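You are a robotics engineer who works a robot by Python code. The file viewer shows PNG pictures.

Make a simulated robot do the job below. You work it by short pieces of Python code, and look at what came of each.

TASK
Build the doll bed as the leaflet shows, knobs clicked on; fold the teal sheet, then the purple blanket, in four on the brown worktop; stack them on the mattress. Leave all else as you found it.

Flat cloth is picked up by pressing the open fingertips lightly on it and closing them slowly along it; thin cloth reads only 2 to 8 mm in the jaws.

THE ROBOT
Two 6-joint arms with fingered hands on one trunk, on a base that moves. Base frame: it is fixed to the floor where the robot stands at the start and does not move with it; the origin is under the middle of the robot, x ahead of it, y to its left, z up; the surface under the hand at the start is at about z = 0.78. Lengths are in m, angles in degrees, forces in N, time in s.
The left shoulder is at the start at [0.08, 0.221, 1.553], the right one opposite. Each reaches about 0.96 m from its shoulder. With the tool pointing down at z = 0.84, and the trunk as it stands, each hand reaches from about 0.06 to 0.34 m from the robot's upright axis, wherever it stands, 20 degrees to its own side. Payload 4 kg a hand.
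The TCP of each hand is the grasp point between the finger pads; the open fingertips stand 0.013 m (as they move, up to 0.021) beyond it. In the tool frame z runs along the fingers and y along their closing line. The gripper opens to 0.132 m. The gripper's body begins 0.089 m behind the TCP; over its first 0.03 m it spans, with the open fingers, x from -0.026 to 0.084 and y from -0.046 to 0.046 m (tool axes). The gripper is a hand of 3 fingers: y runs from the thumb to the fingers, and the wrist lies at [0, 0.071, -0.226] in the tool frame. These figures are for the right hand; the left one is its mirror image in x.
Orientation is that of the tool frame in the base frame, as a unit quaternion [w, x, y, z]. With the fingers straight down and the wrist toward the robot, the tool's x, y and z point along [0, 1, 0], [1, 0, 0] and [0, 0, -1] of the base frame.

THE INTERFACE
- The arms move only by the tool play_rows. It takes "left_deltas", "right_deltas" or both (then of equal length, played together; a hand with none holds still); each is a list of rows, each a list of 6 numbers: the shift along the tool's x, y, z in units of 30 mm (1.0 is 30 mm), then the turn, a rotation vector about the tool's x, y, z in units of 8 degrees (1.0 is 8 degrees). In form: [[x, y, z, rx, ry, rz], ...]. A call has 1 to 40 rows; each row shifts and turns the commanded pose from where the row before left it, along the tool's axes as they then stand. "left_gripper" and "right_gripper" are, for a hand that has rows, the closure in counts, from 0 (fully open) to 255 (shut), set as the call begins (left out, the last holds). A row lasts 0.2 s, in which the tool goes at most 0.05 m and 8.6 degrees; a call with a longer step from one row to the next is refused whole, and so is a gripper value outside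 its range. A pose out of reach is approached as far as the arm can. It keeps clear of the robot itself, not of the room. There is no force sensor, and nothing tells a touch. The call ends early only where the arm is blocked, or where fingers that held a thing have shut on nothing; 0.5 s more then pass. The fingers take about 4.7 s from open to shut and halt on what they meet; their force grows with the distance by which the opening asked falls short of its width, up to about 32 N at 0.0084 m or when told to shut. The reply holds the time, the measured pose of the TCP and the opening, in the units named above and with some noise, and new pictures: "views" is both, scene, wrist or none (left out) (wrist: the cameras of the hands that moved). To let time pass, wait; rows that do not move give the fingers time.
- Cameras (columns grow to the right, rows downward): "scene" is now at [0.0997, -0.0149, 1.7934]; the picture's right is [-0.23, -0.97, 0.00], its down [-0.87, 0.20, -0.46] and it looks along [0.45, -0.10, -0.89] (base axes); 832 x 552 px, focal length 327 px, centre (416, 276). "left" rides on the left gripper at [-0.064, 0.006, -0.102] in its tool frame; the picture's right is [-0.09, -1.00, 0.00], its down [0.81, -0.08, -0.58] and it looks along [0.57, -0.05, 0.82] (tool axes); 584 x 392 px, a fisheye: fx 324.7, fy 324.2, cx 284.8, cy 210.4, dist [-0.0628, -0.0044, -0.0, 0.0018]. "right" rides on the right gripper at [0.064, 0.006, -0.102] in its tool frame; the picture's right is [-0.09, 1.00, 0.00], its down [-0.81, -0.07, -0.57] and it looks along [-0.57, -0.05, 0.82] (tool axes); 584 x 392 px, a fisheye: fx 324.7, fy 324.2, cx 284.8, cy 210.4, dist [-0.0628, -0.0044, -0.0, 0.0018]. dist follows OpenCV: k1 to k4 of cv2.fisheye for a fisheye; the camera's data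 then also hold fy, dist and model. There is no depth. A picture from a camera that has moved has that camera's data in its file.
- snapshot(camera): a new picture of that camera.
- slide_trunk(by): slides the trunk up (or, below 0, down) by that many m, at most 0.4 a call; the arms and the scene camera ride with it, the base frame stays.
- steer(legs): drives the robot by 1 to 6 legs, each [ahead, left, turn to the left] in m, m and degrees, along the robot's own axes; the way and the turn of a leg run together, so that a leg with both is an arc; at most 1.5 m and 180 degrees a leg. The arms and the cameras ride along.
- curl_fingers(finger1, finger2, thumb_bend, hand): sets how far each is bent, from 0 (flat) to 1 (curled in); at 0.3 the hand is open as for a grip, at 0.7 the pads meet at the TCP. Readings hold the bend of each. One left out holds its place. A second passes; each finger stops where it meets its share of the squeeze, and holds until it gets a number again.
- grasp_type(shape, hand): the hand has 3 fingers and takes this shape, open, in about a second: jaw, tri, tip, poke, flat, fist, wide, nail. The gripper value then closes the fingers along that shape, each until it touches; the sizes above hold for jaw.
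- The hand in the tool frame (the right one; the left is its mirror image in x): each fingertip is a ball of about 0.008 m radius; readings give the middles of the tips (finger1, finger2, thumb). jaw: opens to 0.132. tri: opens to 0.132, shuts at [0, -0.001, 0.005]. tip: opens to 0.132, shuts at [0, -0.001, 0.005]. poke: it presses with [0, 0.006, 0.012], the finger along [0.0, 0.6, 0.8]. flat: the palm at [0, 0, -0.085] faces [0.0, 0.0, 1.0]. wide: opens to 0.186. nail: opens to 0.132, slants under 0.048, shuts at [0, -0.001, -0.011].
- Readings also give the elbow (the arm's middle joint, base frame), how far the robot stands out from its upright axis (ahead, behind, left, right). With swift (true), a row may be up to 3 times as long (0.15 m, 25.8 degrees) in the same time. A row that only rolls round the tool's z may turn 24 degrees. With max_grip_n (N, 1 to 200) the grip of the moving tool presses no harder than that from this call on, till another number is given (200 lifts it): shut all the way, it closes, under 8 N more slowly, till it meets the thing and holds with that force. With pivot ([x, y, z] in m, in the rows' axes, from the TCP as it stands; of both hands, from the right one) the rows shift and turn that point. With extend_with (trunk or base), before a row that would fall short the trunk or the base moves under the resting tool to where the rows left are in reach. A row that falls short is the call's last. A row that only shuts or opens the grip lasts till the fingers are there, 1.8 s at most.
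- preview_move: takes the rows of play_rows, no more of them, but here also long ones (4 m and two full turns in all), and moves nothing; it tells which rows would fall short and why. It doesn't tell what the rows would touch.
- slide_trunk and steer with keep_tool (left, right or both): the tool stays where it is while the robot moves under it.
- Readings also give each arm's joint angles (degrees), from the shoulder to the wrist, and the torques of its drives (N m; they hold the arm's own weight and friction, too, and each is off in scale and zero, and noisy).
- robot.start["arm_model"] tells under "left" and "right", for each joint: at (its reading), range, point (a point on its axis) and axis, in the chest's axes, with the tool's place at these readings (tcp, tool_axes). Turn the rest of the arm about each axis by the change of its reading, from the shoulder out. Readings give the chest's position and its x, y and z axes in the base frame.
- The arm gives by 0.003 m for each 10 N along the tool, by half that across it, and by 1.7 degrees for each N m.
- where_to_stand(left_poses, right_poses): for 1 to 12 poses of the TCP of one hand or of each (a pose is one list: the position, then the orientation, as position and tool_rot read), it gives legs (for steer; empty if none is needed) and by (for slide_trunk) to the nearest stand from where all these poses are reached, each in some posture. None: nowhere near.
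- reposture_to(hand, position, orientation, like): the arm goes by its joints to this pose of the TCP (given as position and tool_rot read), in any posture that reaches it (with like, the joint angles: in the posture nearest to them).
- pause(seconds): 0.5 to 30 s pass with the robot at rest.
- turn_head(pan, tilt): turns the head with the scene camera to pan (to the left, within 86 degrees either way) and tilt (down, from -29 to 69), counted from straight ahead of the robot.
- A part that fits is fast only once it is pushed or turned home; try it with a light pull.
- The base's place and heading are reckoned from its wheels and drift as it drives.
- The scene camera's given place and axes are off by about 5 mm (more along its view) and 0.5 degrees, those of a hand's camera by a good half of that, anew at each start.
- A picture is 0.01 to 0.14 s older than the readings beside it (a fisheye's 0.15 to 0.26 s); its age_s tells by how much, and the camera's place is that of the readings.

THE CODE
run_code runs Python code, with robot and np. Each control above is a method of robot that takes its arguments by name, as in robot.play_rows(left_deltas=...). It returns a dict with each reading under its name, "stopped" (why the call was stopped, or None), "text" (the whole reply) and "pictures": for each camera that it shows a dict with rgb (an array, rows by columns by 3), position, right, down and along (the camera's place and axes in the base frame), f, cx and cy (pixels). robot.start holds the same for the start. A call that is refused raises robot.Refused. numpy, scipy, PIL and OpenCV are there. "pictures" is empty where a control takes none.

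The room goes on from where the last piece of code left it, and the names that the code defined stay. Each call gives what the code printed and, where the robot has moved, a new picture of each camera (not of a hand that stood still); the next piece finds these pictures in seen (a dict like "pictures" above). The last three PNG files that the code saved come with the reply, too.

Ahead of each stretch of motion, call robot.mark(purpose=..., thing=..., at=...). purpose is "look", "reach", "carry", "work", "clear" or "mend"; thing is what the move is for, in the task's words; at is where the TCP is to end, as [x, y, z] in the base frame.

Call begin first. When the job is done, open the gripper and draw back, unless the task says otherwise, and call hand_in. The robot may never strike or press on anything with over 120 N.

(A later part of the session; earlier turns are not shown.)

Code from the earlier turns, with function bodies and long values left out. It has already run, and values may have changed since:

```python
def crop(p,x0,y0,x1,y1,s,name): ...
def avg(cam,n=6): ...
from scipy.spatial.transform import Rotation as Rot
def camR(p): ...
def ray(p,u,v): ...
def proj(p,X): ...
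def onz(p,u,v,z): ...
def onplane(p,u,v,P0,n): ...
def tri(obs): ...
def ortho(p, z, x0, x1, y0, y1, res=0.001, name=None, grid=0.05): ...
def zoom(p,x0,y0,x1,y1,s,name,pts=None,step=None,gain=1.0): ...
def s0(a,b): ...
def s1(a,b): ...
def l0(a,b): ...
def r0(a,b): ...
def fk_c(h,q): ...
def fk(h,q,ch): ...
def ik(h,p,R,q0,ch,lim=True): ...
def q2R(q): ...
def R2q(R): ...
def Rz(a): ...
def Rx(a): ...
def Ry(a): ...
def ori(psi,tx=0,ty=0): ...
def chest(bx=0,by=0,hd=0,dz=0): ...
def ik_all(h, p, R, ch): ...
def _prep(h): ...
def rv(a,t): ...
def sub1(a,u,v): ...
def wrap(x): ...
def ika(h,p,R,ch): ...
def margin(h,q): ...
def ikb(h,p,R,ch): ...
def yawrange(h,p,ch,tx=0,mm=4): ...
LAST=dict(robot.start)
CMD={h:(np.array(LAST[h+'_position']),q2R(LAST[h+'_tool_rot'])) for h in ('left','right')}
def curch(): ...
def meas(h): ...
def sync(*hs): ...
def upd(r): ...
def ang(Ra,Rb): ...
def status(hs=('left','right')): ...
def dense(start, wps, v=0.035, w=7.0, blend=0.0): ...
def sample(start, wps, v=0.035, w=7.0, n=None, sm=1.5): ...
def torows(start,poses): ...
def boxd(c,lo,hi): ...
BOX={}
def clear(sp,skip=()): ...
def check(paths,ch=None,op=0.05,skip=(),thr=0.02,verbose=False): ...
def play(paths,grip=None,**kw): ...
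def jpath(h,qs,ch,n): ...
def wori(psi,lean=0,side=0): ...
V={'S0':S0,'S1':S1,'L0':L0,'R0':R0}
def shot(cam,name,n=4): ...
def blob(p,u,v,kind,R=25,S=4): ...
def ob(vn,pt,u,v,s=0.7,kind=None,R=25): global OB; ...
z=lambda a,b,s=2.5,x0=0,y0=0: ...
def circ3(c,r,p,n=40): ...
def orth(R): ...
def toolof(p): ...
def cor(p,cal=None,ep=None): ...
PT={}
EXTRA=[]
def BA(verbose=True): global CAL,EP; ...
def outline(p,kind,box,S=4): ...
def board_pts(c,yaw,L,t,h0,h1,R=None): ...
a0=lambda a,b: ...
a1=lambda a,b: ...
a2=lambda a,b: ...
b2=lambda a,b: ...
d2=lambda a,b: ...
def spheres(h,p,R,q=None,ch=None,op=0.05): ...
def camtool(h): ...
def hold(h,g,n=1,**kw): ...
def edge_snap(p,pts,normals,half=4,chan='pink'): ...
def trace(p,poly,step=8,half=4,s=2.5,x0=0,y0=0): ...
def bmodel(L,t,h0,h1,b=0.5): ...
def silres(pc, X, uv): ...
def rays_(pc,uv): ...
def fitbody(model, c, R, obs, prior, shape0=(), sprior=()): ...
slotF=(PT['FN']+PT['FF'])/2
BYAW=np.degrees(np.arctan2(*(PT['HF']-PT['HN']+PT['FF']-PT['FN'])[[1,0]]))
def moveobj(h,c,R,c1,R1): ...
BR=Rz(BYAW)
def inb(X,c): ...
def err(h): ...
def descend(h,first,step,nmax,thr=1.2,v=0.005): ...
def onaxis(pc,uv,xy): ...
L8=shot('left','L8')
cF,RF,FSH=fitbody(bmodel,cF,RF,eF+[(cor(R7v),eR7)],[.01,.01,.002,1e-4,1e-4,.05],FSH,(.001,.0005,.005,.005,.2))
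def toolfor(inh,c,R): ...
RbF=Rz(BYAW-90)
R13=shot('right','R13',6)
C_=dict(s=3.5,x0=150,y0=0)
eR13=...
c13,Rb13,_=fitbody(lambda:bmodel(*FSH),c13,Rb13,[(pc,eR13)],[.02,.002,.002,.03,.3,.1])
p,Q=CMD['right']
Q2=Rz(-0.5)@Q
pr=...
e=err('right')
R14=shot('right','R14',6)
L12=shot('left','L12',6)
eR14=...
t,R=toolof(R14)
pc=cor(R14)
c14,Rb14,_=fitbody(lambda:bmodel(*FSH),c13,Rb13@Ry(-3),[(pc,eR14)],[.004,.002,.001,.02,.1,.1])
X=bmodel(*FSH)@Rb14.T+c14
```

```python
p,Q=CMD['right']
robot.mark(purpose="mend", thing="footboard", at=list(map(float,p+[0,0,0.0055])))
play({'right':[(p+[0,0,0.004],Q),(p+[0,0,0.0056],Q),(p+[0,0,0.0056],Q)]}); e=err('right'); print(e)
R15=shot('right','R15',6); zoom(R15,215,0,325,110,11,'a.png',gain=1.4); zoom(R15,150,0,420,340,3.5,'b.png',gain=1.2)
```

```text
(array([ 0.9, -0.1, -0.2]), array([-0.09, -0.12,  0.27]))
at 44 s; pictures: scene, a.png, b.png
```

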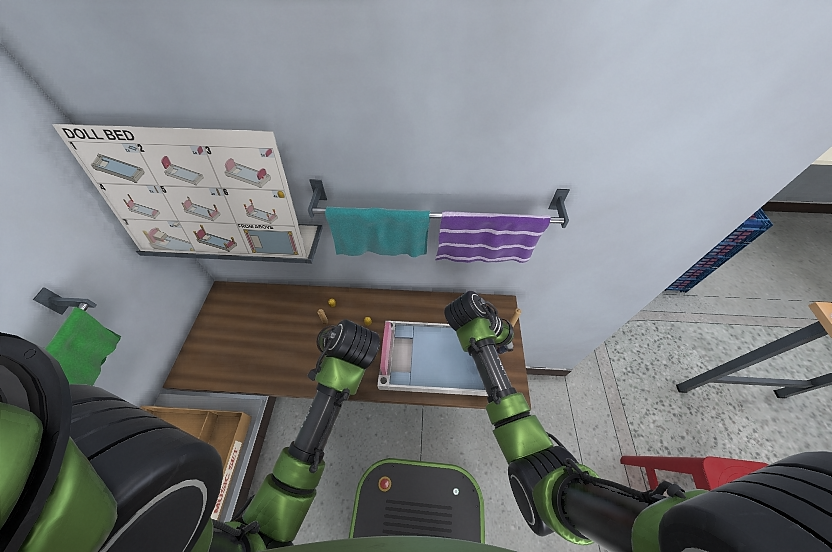

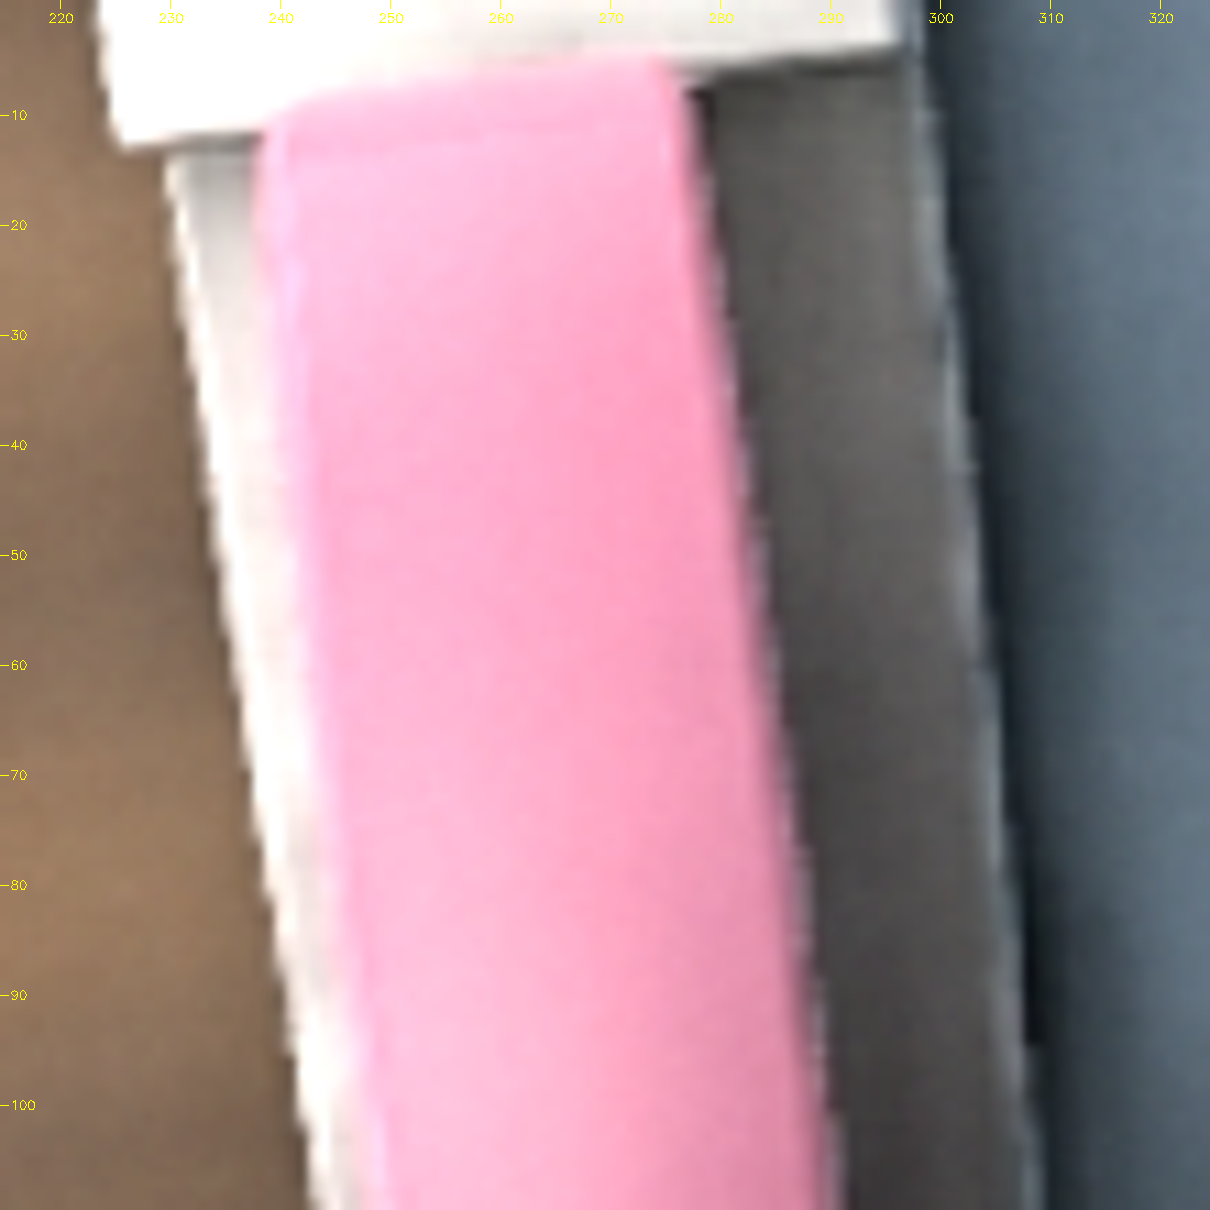

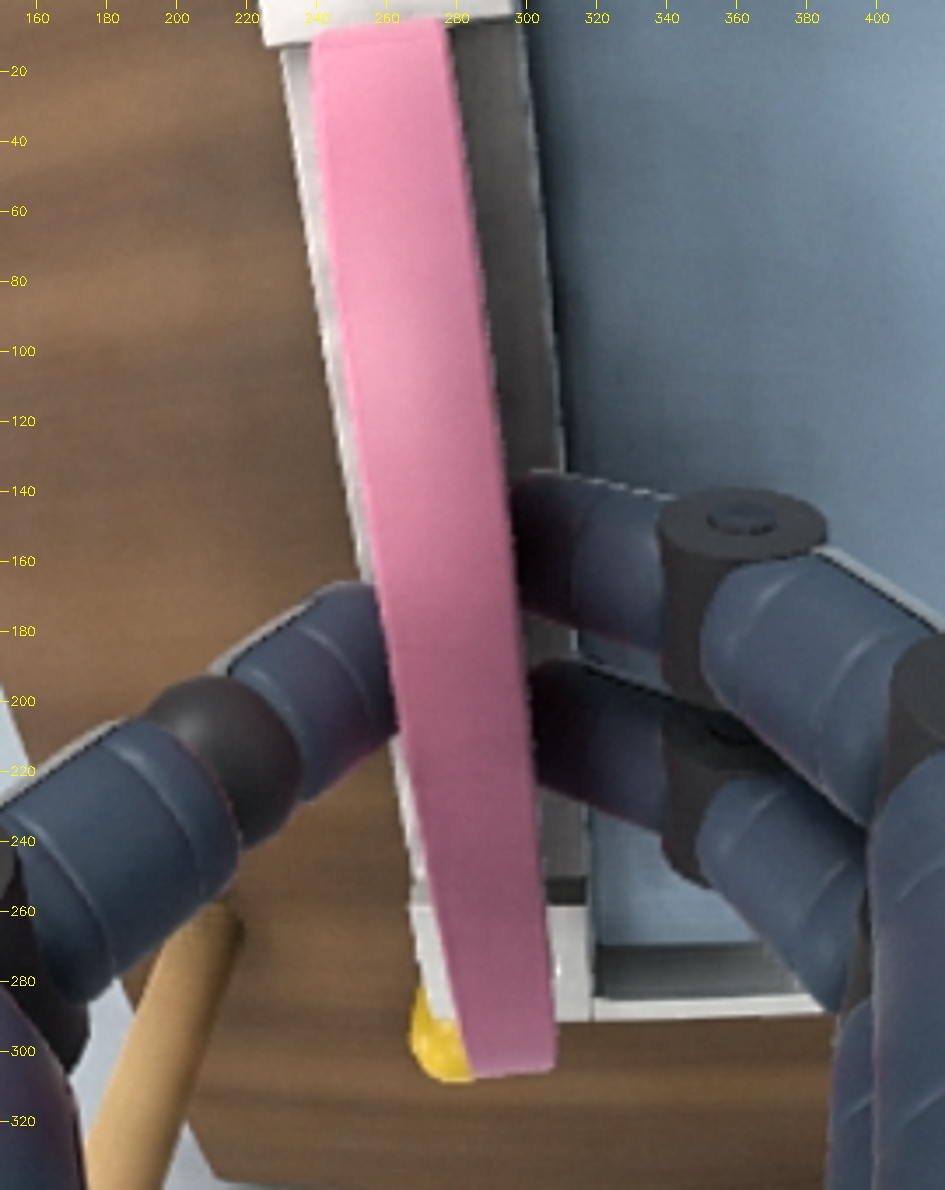

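```python
p,Q=CMD['right']
robot.mark(purpose="carry", thing="footboard", at=list(map(float,p-[0,0.004,0.02])))
play({'right':[(p-[0.0003,0,0.002],Q),(p-[0.0005,0.0003,0.0045],Q)]}); e=err('right'); print(e)
if e[0][2]<1.2:
    p,Q=CMD['right']; piv=slotF+[0,0,-0.006]; D=Rot.from_rotvec(BR[:,0]*np.radians(7)).as_matrix()
    p2=piv+D@(p-piv)-[0,0,0.004]; print(p2-p)
    play({'right':sample(CMD['right'],[(p2,D@Q,0.003),(p2-[0,0,0.011],D@Q,0.004)],sm=0.5,w=2.5)}); print(err('right'))
R16=shot('right','R16',4); L13=shot('left','L13',4); t,R=toolof(R16); print('tips',[inb(t+R@np.array(x),slotF) for x in LAST['right_fingertips']])
X=bmodel(*FSH)@RbF.T+slotF+[0,0,-0.0238]
zoom(R16,150,0,420,340,3.5,'b.png',proj(cor(R16),X),gain=1.2); zoom(L13,15,255,65,315,18,'c.png',proj(cor(L13),np.vstack([X,PT['FN'],PT['FF']])),gain=1.1)
```

```text
(array([0.9, 0.6, 3.2]), array([-0.1 , -0.32,  0.27]))
tips [array([-13.1,  15.7,  28.9]), array([11. , 16.4, 28.6]), array([ 0.6, -8. , 33.5])]
at 45 s; pictures: scene, b.png, c.png
```

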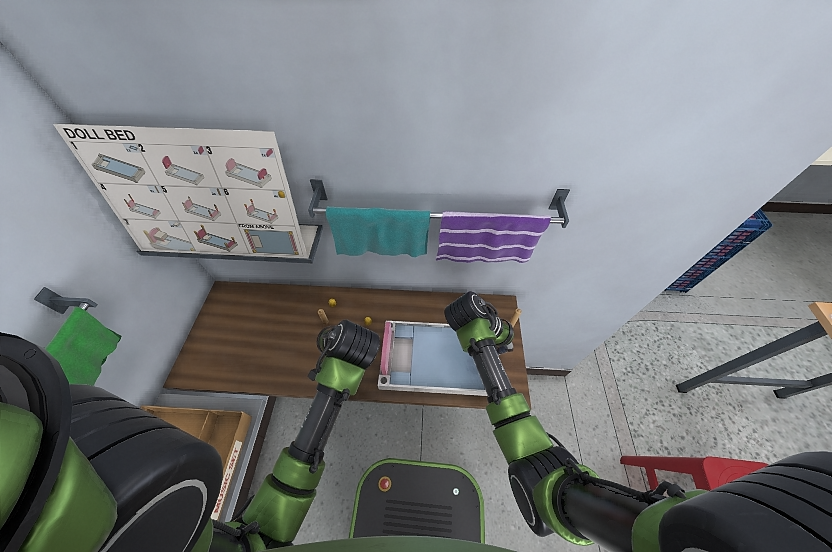

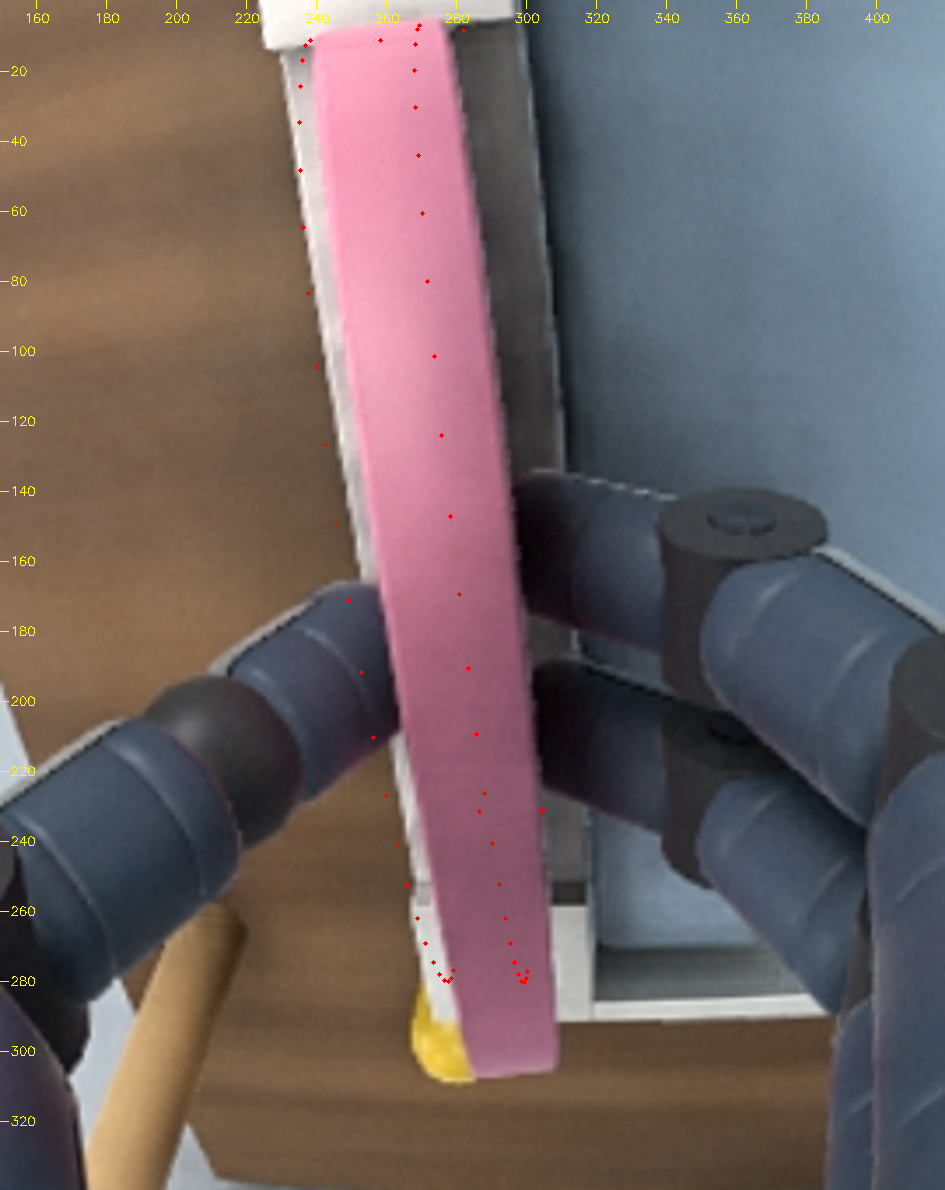

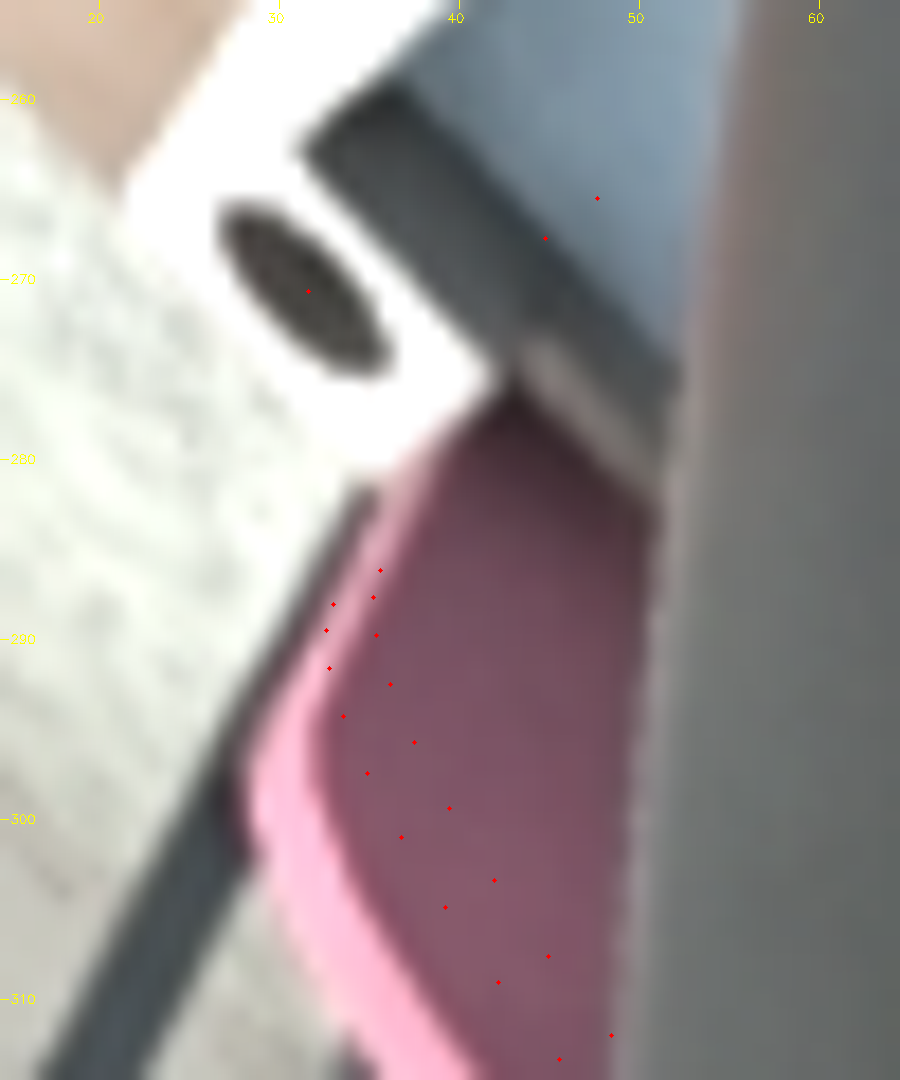

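```python
def pinkedges(p,rows,u0,u1):
    rgb=np.asarray(p['rgb'],float); out=[]
    for v in rows:
        s=(rgb[v-1:v+2,:,0]-rgb[v-1:v+2,:,1]).mean(0); seg=s[u0:u1]; i=seg.argmax()+u0
        for d in(-1,1):
            j=i
            while s[j+d]>0.62*np.median(s[i-4:i+5]): j+=d
            hi=np.median(s[j-4*d:j-8*d:-d]) if d>0 else np.median(s[j+4:j+8]); lo=s[j+4*d]; th=(hi+lo)/2; j-=2*d
            while s[j+d]>th: j+=d
            out.append((j+d*(s[j]-th)/(s[j]-s[j+d]),v))
    return np.array(out)
for nm in('R13','R14','R15','R16'):
    p=V[nm]; t,R=toolof(p); pc=cor(p); tips=[inb(t+R@x,slotF) for x in p['tips']]
    E=pinkedges(p,list(range(30,300,15)),230,320)
    # top face edges -> lateral position of the top at each row, given the model's top height
    out=[]
    for k in range(0,len(E),2):
        ys=[]
        for q in E[k:k+2]:
            zz=0.8251+0.05
            for it in range(5):
                X=onz(pc,*q,zz); s=np.clip(inb(X,slotF)[0]/67.4,-.99,.99); zz=0.8251-0.0055+FSH[2]+(FSH[3]-FSH[2])*(1-s*s)**FSH[4]
            ys.append(inb(X,slotF))
        out.append((ys[0][0],ys[0][2],round((ys[0][1]+ys[1][1])/2,1),round(ys[1][1]-ys[0][1],1)))
    print(nm,'tipmid',np.round(((tips[0]+tips[1])/2+tips[2])/2,1),'tool y',inb(t,slotF)); print(np.array(out)[[0,2,4,6,8,10,12,14,16]].T)
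```

```text
R13 tipmid [ 1.   1.6 32. ] tool y [ 0.5  2.6 35. ]
[[-59.8 -50.7 -41.9 -33.1 -24.  -14.2  -3.2   9.8  26.2]
 [ 42.9  46.8  49.3  51.   52.3  53.2  53.6  53.4  52. ]
 [  2.2   2.6   2.7   2.9   3.    3.1   3.2   3.2   3.2]
 [ 11.9  11.9  11.9  11.8  11.9  11.7  11.8  11.7  12. ]]
R14 tipmid [ 0.7  4.6 31. ] tool y [ 0.5  5.4 34.2]
[[-59.8 -50.7 -42.  -33.3 -24.3 -14.6  -3.7   9.   25.2]
 [ 42.9  46.8  49.2  51.   52.3  53.2  53.6  53.5  52.2]
 [  6.4   7.    7.4   7.6   8.    7.9   8.    8.2   8.1]
 [ 11.9  11.7  11.9  11.8  11.7  11.6  11.5  11.5  11.8]]
R15 tipmid [ 0.2  3.6 32.2] tool y [ 0.4  4.4 35.5]
[[-59.8 -50.6 -41.7 -32.9 -23.7 -13.9  -2.9  10.1  26.5]
 [ 42.9  46.8  49.3  51.1  52.3  53.2  53.6  53.4  52. ]
 [  5.5   6.1   6.4   6.8   7.1   7.2   7.3   7.3   7.2]
 [ 12.   12.   11.9  11.9  12.   11.8  11.8  11.8  12. ]]
R16 tipmid [-0.2  4.  31.1] tool y [-0.1  4.8 34.4]
[[-60.3 -51.1 -42.4 -33.7 -24.7 -15.   -4.1   8.6  24.8]
 [ 42.6  46.6  49.1  50.9  52.2  53.1  53.6  53.5  52.2]
 [  6.3   7.    7.4   7.7   8.    8.1   8.3   8.1   8.2]
 [ 12.   12.   11.9  11.8  11.7  11.8  11.6  11.6  11.7]]
at 45 s; pictures: none, as the robot has not moved
```

```python
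p,Q=CMD['right']
robot.mark(purpose="mend", thing="footboard", at=list(map(float,p+[0,0.003,0])))
up=p+[0,0.0006,0.0042]
play({'right':[(up,Q),(up,Q),(up+[0,0.0012,0],Q),(up+[0,0.0026,0],Q),(up+[0,0.0028,0],Q),(up+[0,0.0024,-0.002],Q),(up+[0,0.0018,-0.004],Q)]}); e=err('right'); print(e)
R17=shot('right','R17',4); t,R=toolof(R17); print('tips',[inb(t+R@np.array(x),slotF) for x in LAST['right_fingertips']],inb(t,slotF))
zoom(R17,150,0,420,340,3.5,'b.png',gain=1.2)
```

```text
(array([ 0.6, -0.3,  0.2]), array([-0.15, -0.14,  0.25]))
tips [array([-11.7,  16.9,  26.6]), array([11.6, 16.9, 26. ]), array([ 0.4, -6.5, 30.7])] [-0.3  6.3 31.7]
at 47 s; pictures: scene, b.png
```

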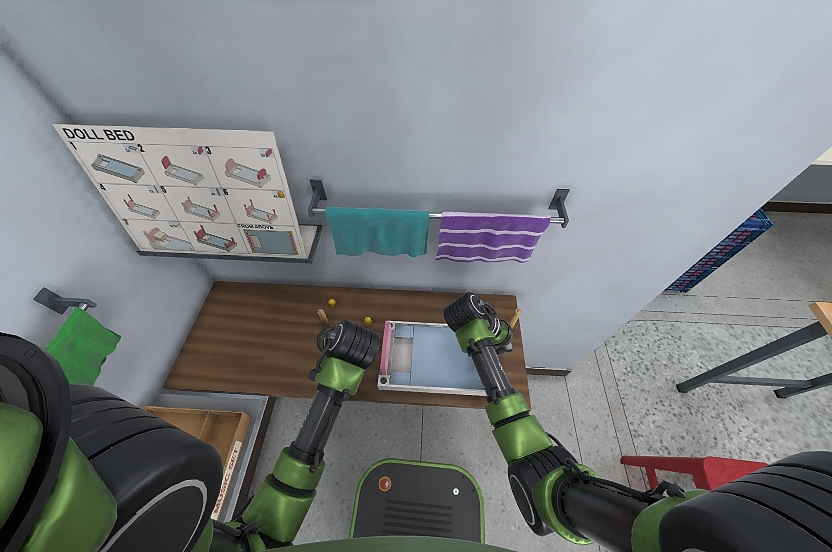

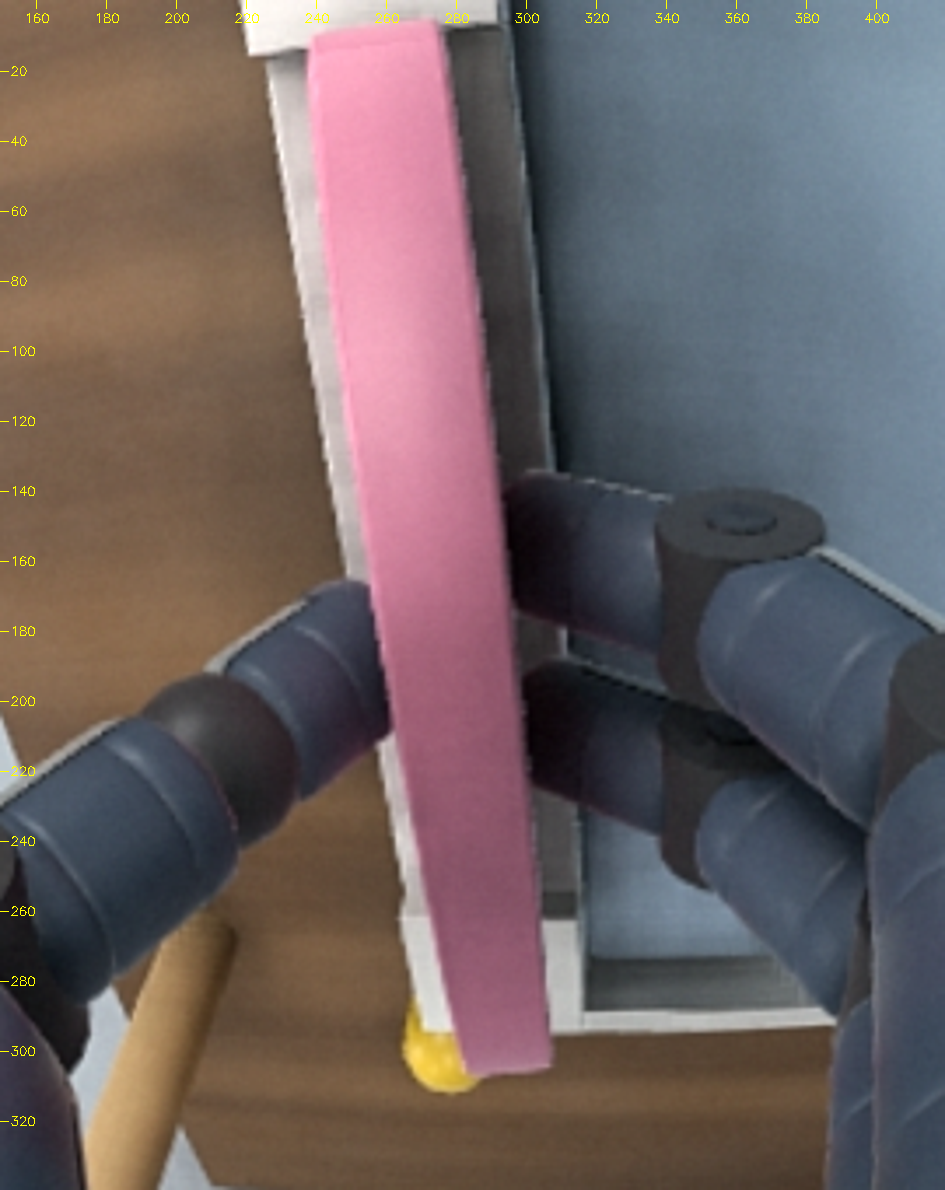

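```python
p,Q=CMD['right']; piv=slotF+[0,0,-0.007]; D=Rot.from_rotvec(BR[:,0]*np.radians(7.5)).as_matrix()
p2=piv+D@(p-piv)-[0,0,0.003]; print(inb(p2,slotF))
robot.mark(purpose="carry", thing="footboard", at=list(map(float,p2-[0,0,0.015])))
play({'right':sample(CMD['right'],[(p2,D@Q,0.003),(p2-[0,0,0.0152],D@Q,0.004)],sm=0.5,w=2.5)}); print(err('right'))
R18=shot('right','R18',4); L13=shot('left','L13',4); t,R=toolof(R18); print('tips',[inb(t+R@np.array(x),slotF) for x in LAST['right_fingertips']],inb(t,slotF))
X=bmodel(*FSH)@RbF.T+slotF+[0,0,-0.0238]
zoom(R18,150,0,420,340,3.5,'b.png',proj(cor(R18),X),gain=1.2); zoom(L13,15,255,65,315,18,'c.png',proj(cor(L13),np.vstack([X,PT['FN'],PT['FF']])),gain=1.1)
```

```text
[-0.9  1.5 28.9]
(array([ 0.8, -0.8,  4.1]), array([ 0.14, -0.04,  0.22]))
tips [array([-11.6,  11.9,  14.2]), array([11.7, 12. , 13.6]), array([  0.5, -11.8,  15.1])] [-0.2  0.7 17.8]
at 49 s; pictures: scene, right, b.png, c.png
```

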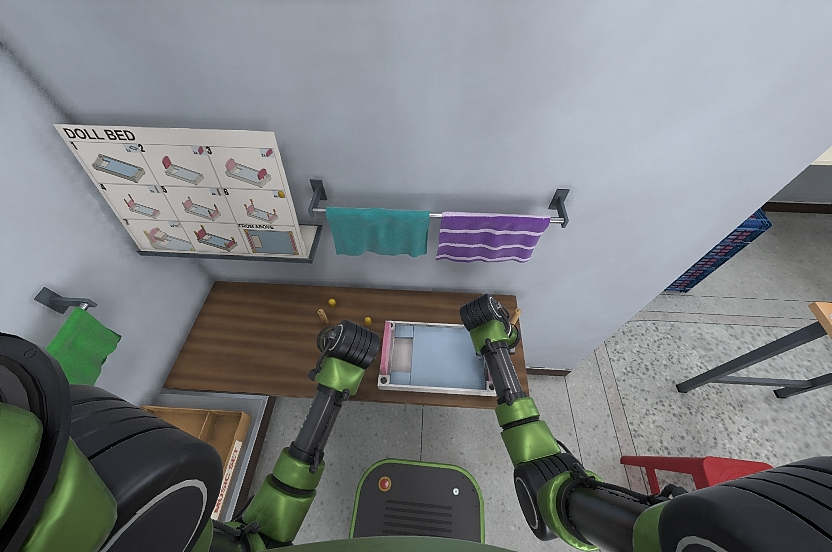

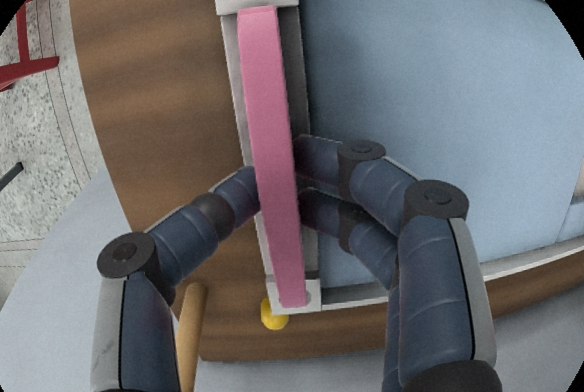

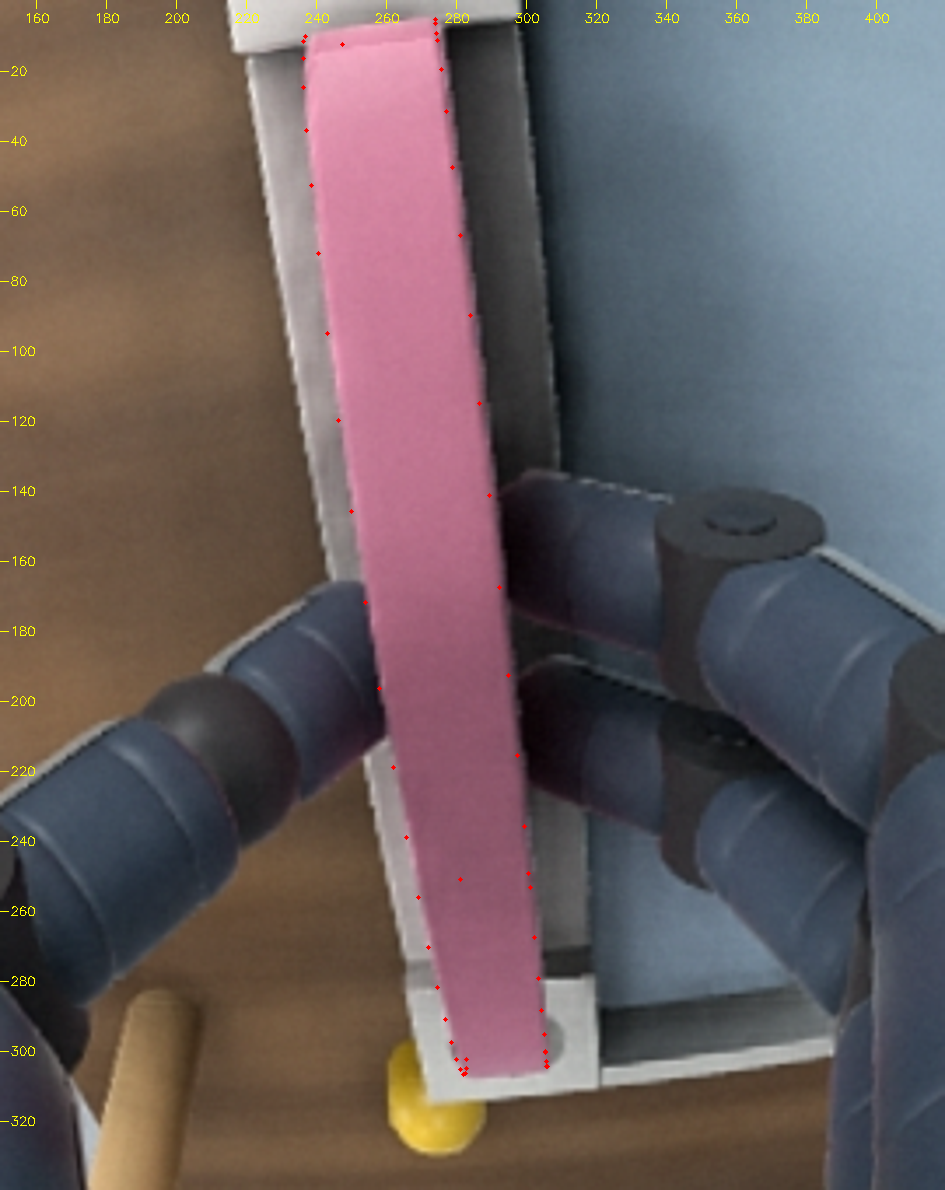

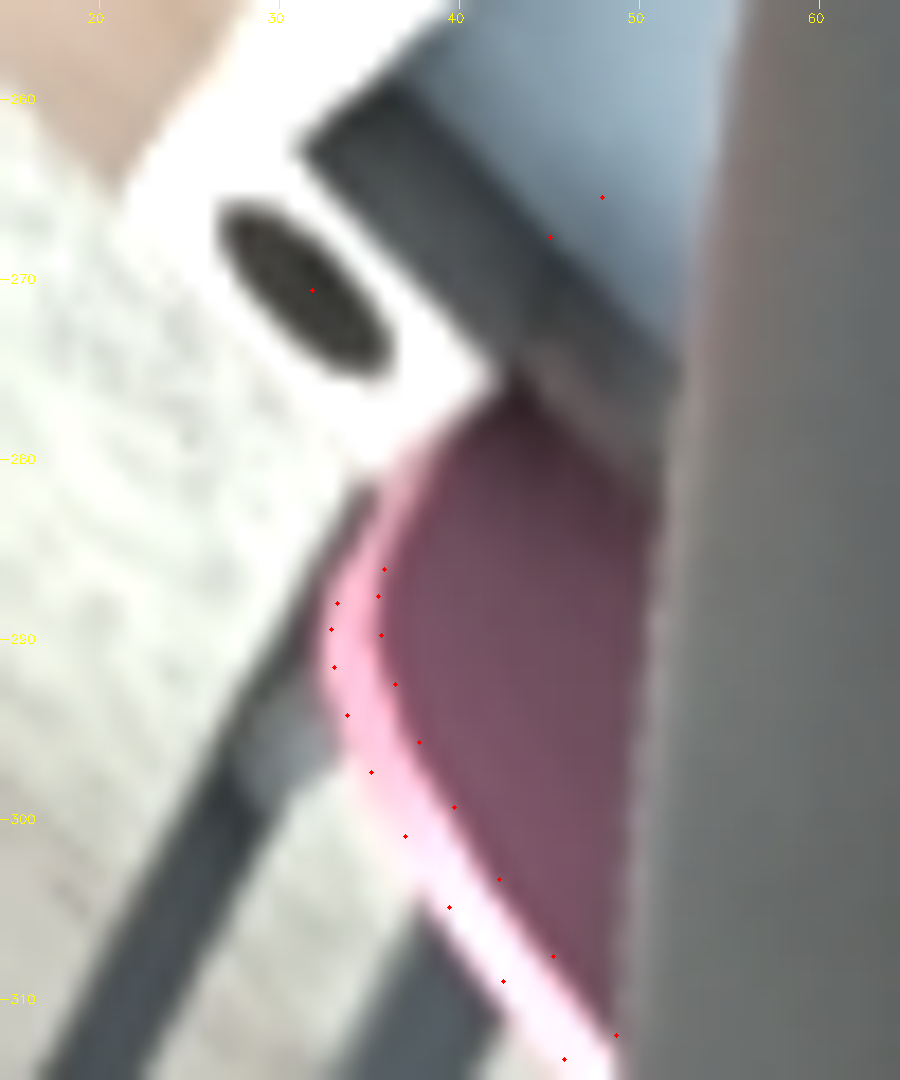

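```python
TZ=0.779
BOX.update(fb=([0.512,-0.176,TZ],[0.648,-0.159,0.861]))
ob('L8','p1top',*z(709,382),0.7); ob('L8','p3top',*z(1260,620),0.8); ob('L8','p2top',*z(918,215),0.8); ob('L4','p1top',*z(1452,193),2.0)
print(onz(cor(L8),*z(918,215),0.8555))
robot.mark(purpose="clear", thing="footboard", at=list(map(float,CMD['right'][0]+[0,0,0.004])))
p,Q=CMD['right']
play({'right':[(p+[0,0,0.003],Q)]*2},grip={'right':185},max_grip_n=200); print(LAST['right_opening'])
PC=np.array([0,0.0019,0.0048])
Rg1=ori(-118); pg1=np.array([0.4854,0.2078,TZ+0.070])-Rg1@PC
Rg4=ori(112); pg4=np.array([0.7008,-0.2413,TZ+0.098])-Rg4@PC
pl=sample(CMD['left'],[(pg1+[0,0,0.055],Rg1,0.01),(pg1,Rg1,0.008)],n=12)
p,Q=CMD['right']
pr=sample(CMD['right'],[(p+[0,0,0.04],Q,0.02),(p+[0.03,-0.02,0.08],Q),(pg4+[0,0,0.045],Rg4)],v=0.03,w=5,n=12)
check({'left':pl,'right':pr},op=0.037)
robot.mark(purpose="reach", thing="long post", at=list(map(float,pg1)))
play({'left':pl,'right':pr}); status(); print(err('left'),err('right'))
L14=shot('left','L14',3); R19=shot('right','R19',3)
def pmodel(Lb,r=0.0089):
    a=np.linspace(0,2*np.pi,32,endpoint=False); c=np.stack([r*np.cos(a),r*np.sin(a)],1)
    return np.vstack([np.c_[c,np.zeros(32)],np.c_[c,np.full(32,Lb)]])
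zoom(L14,130,40,440,330,4,'a.png',proj(cor(L14),pmodel(0.11)+[0.4854,0.2078,TZ]),gain=1.3); zoom(R19,130,40,440,330,4,'b.png',proj(cor(R19),pmodel(0.11)+[0.7008,-0.2413,TZ]),gain=1.3)
```

```text
[0.4848 0.2604 0.8555]
0.0311
left 12 rows; joint margin (np.float64(23.2), 0, array([ -16.,  -18.,    0.,  122.,  -38.,  -92., -111.])) max step 2 | near: {'post1': (0.011, 'tip', 11), 'post2': (0.012, 'fing', 11)}
right 12 rows; joint margin (np.float64(7.0), 4, array([ -15.,    6.,    0.,   96.,  -39., -108.,  -87.])) max step 4 | near: {'rail': (-0.004, 'body', 11), 'bed': (0.011, 'tip', 0), 'fb': (0.009, 'tip', 1), 'post4': (0.018, 'tip', 9)}
hand-hand (0.17, 2, 'wrist', 'wrist')
t 52.7 stopped None chest [0.1211, -0.0006, 1.4732]
  left [0.4858 0.2074 0.8543] err mm [-0.5 -2.1  0.5] rot err [ 0.08 -0.14 -0.02] open 0.037 q [-16.7, -18.1, 0.0, 110.3, -39.4, -84.3, -100.0] tq [-0.78, 3.41, -0.39, 6.61, -0.37, 0.25, 0.01]
  right [ 0.7011 -0.2436  0.9281] err mm [-0.4 -0.5  1.3] rot err [-0.02  0.11  0.01] open 0.037 q [-5.2, 15.0, 0.0, 86.9, -38.0, -88.7, -110.5] tq [0.39, 15.29, -0.45, 5.82, -0.42, 0.17, -0.13]
(array([ 0. , -0.4, -0.7]), array([-0.07, -0.09,  0.03])) (array([ 0.5, -0.9,  0.5]), array([-0.02,  0.11,  0.02]))
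at 53 s; pictures: scene, right, left, a.png, b.png
```

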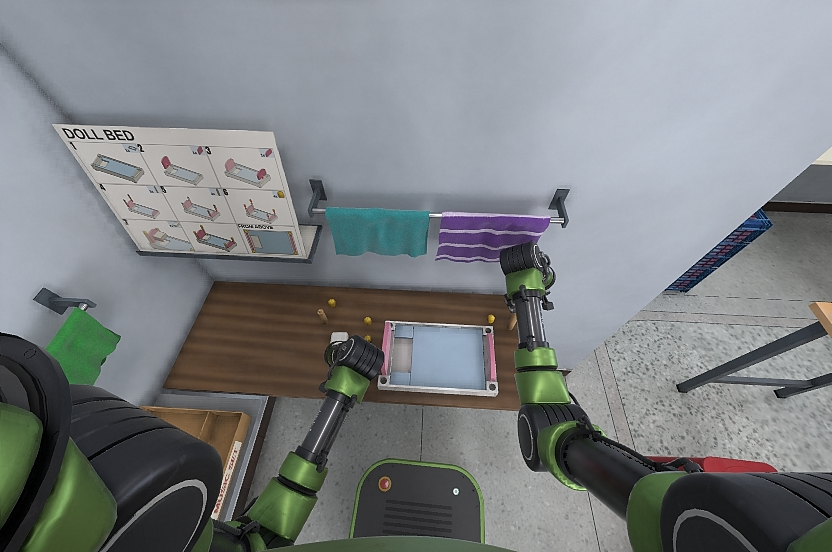

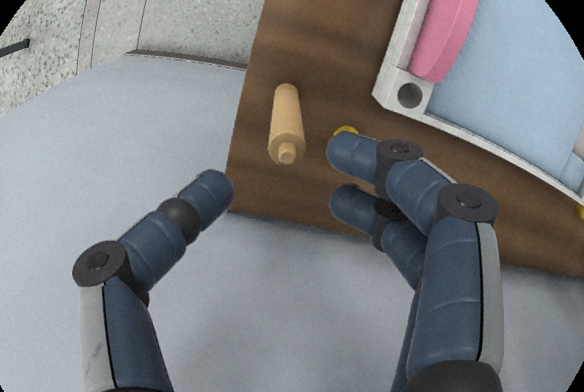

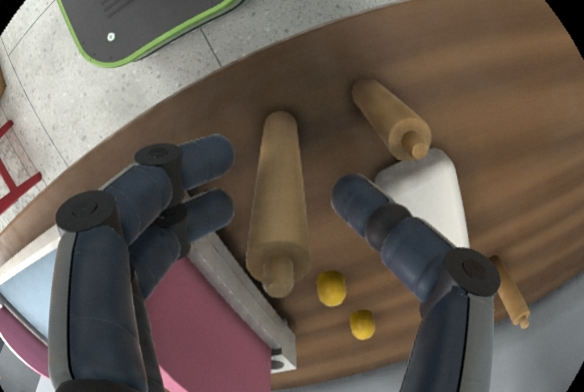

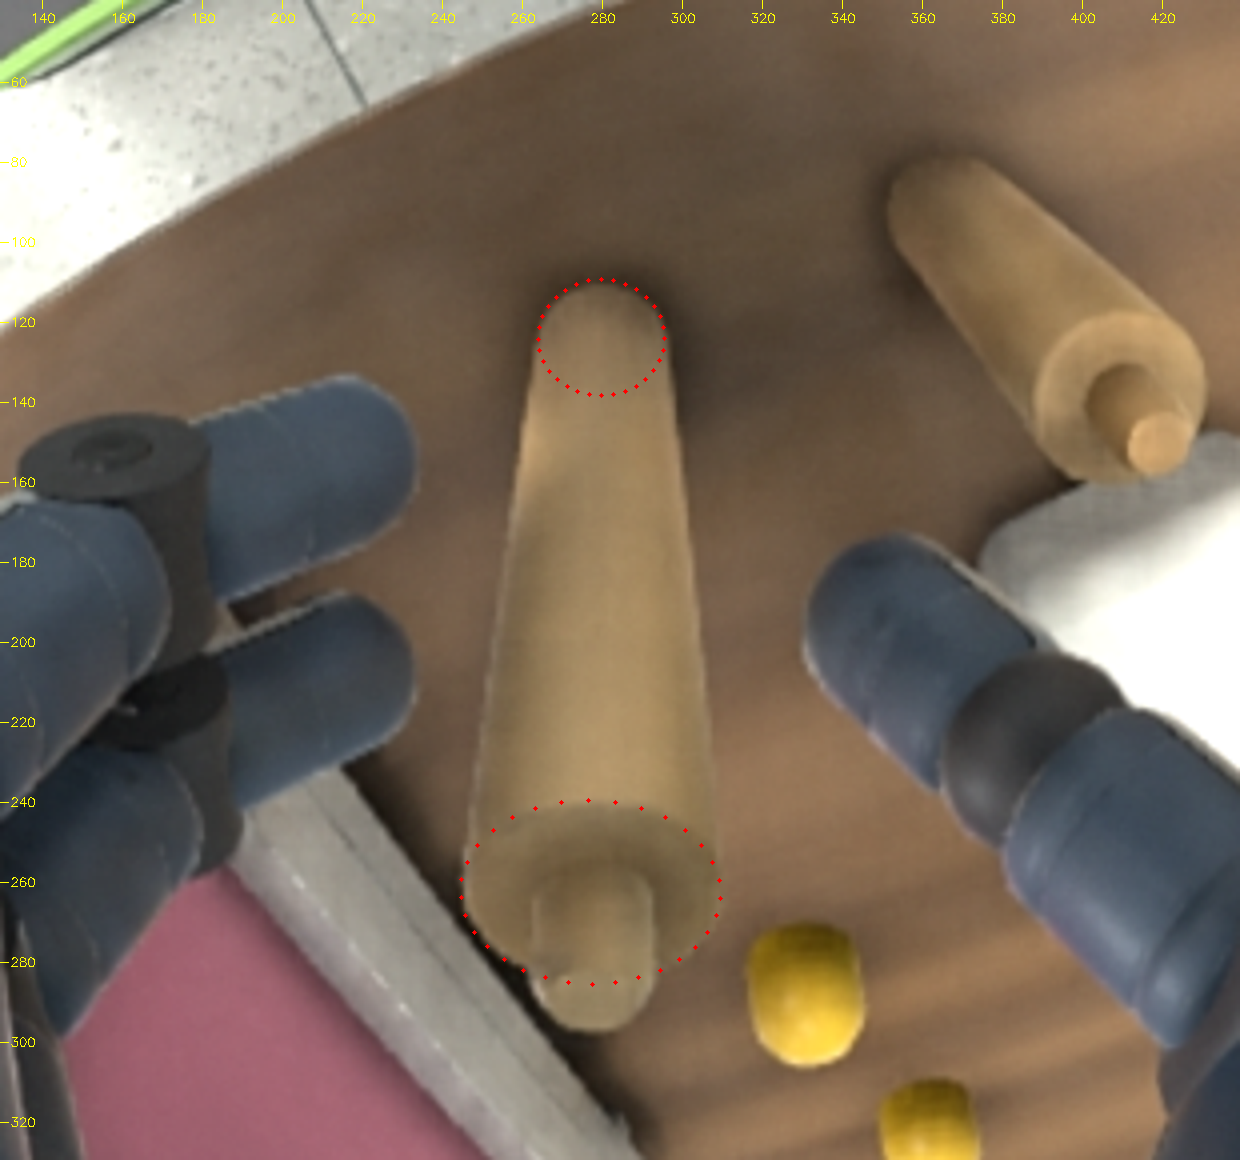

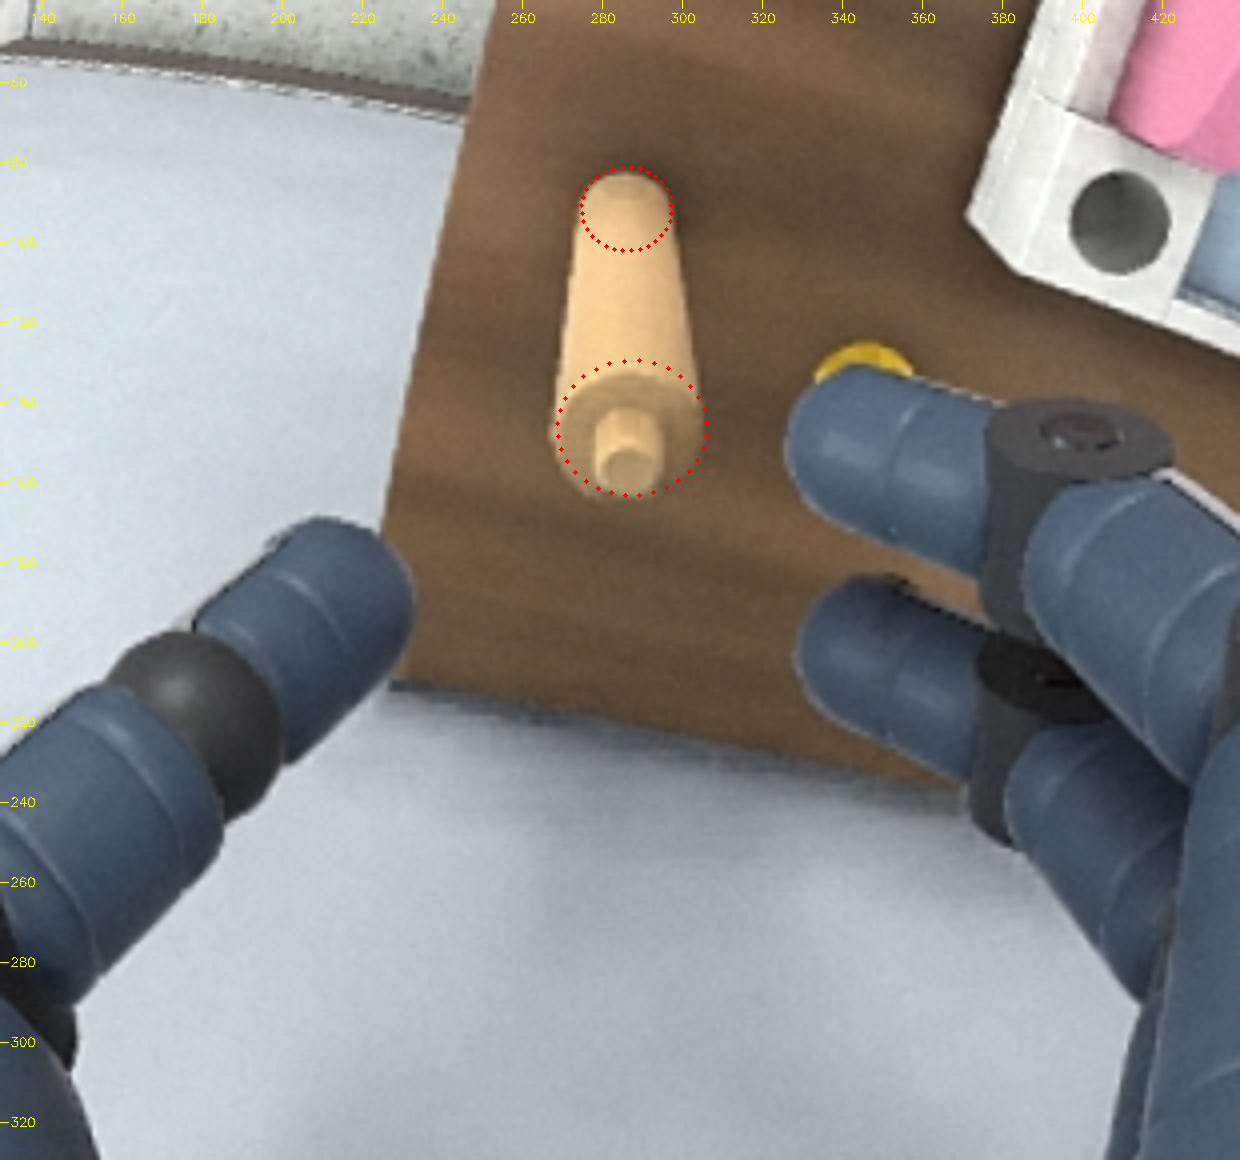

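```python
D_=dict(s=4,x0=130,y0=40)
ob('L14','p1top',*z(594,996,**D_),1.0); ob('L14','p2top',*z(1158,442,**D_),0.6); ob('R19','p4top',*z(628,470,**D_),0.6); ob('R19','FF',*z(1120,222,**D_),0.4,'hole',20); ob('R19','tBR',*z(388,683,**D_),1.0)
ob('L14','kA',*z(806,995,**D_),1.2,'knob',26); ob('L14','kB',362,324,1.2,'knob',22)
EXTRA.append(lambda pt:[(pt['p1top'][2]-pt['p4top'][2])/0.0003,(pt['p2top'][2]-pt['p3top'][2])/0.0003])
BA()
hold('left',238,2); print(LAST['left_opening'],LAST['left_fingertips'],err('left'))
L15=shot('left','L15',3)
zoom(L15,130,40,440,330,4,'a.png',proj(cor(L15),pmodel(0.11)+[0.4854,0.2078,TZ]),gain=1.3)
```

```text
R19 FF 409.5 95.0 -> 409.49 95.10 r 12.8
L14 kA 331.0 288.2 -> 330.87 286.88 r 15.7
L14 kB 362.0 324.0 -> 361.78 323.36 r 13.2
scene [-1.7  3.7  2.5] [-0.2  -0.24 -0.16] sd [2.9 2.8 1.3]
left [-0.5 -0.6  3.5] [-0.    0.47 -0.01] sd [0.5 0.5 0.6]
right [ 1.6  1.5 -1.2] [-0.15 -0.06  0.21] sd [0.6 0.6 0.7]
{0: array([-0.0022, -0.0012,  0.0007])}
FF [ 0.6632 -0.1649  0.8251] sd [0.4 0.4 0.7]
FN [ 0.4973 -0.1706  0.825 ] sd [0.6 0.6 0.7]
HF [0.6533 0.1296 0.825 ] sd [0.4 0.4 0.6]
HN [0.4874 0.1241 0.825 ] sd [0.6 0.7 0.6]
cFF [ 0.6789 -0.1795  0.825 ] sd [0.6 0.6 0.7]
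cFN [ 0.4822 -0.1866  0.825 ] sd [0.7 0.6 0.7]
cHF [0.6678 0.145  0.825 ] sd [0.5 0.5 0.7]
cHN [0.4714 0.1391 0.825 ] sd [0.6 0.6 0.7]
kA [0.6171 0.1952 0.7874] sd [0.5 0.5 0.9]
kB [0.6792 0.2066 0.7874] sd [0.7 0.5 1. ]
kC [0.7347 0.3354 0.7875] sd [1.  1.2 1. ]
kD [ 0.7231 -0.1823  0.7873] sd [0.9 0.7 1. ]
p1top [0.4858 0.2076 0.8969] sd [0.4 0.4 0.7]
p2top [0.4847 0.2602 0.8566] sd [0.6 0.5 1.1]
p3top [0.6674 0.3425 0.8566] sd [1.1 1.2 1.1]
p4top [ 0.7022 -0.2416  0.897 ] sd [0.6 0.4 0.7]
tBR [ 0.8254 -0.2684  0.7776] sd [1.8 1.3 1.8]
tFR [ 0.4591 -0.2844  0.7775] sd [1.2 1.1 1.9]
[('L1', 'cHF', array([-0.3,  1.3])), ('L2', 'FF', array([ 3.1, -0.8])), ('L2', 'p4top', array([ 2. , -0.9])), ('R1', 'tBR', array([0.4, 1.5])), ('R19', 'tBR', array([-4., -3.])), ('S2', 'p4top', array([2.1, 0.6])), ('L1', 'tip', array([-0.9, -2.2])), ('L1', 'tip', array([2.2, 1.4])), ('R1', 'tip', array([-0.1, -3.5]))]
0.0126 [[-0.0118, 0.0135, 0.0039], [0.0122, 0.0105, 0.0041], [0.0, -0.0117, 0.0025]] (array([ 0. , -0.4, -0.8]), array([-0.08, -0.09,  0.03]))
at 54 s; pictures: scene, left, a.png
```

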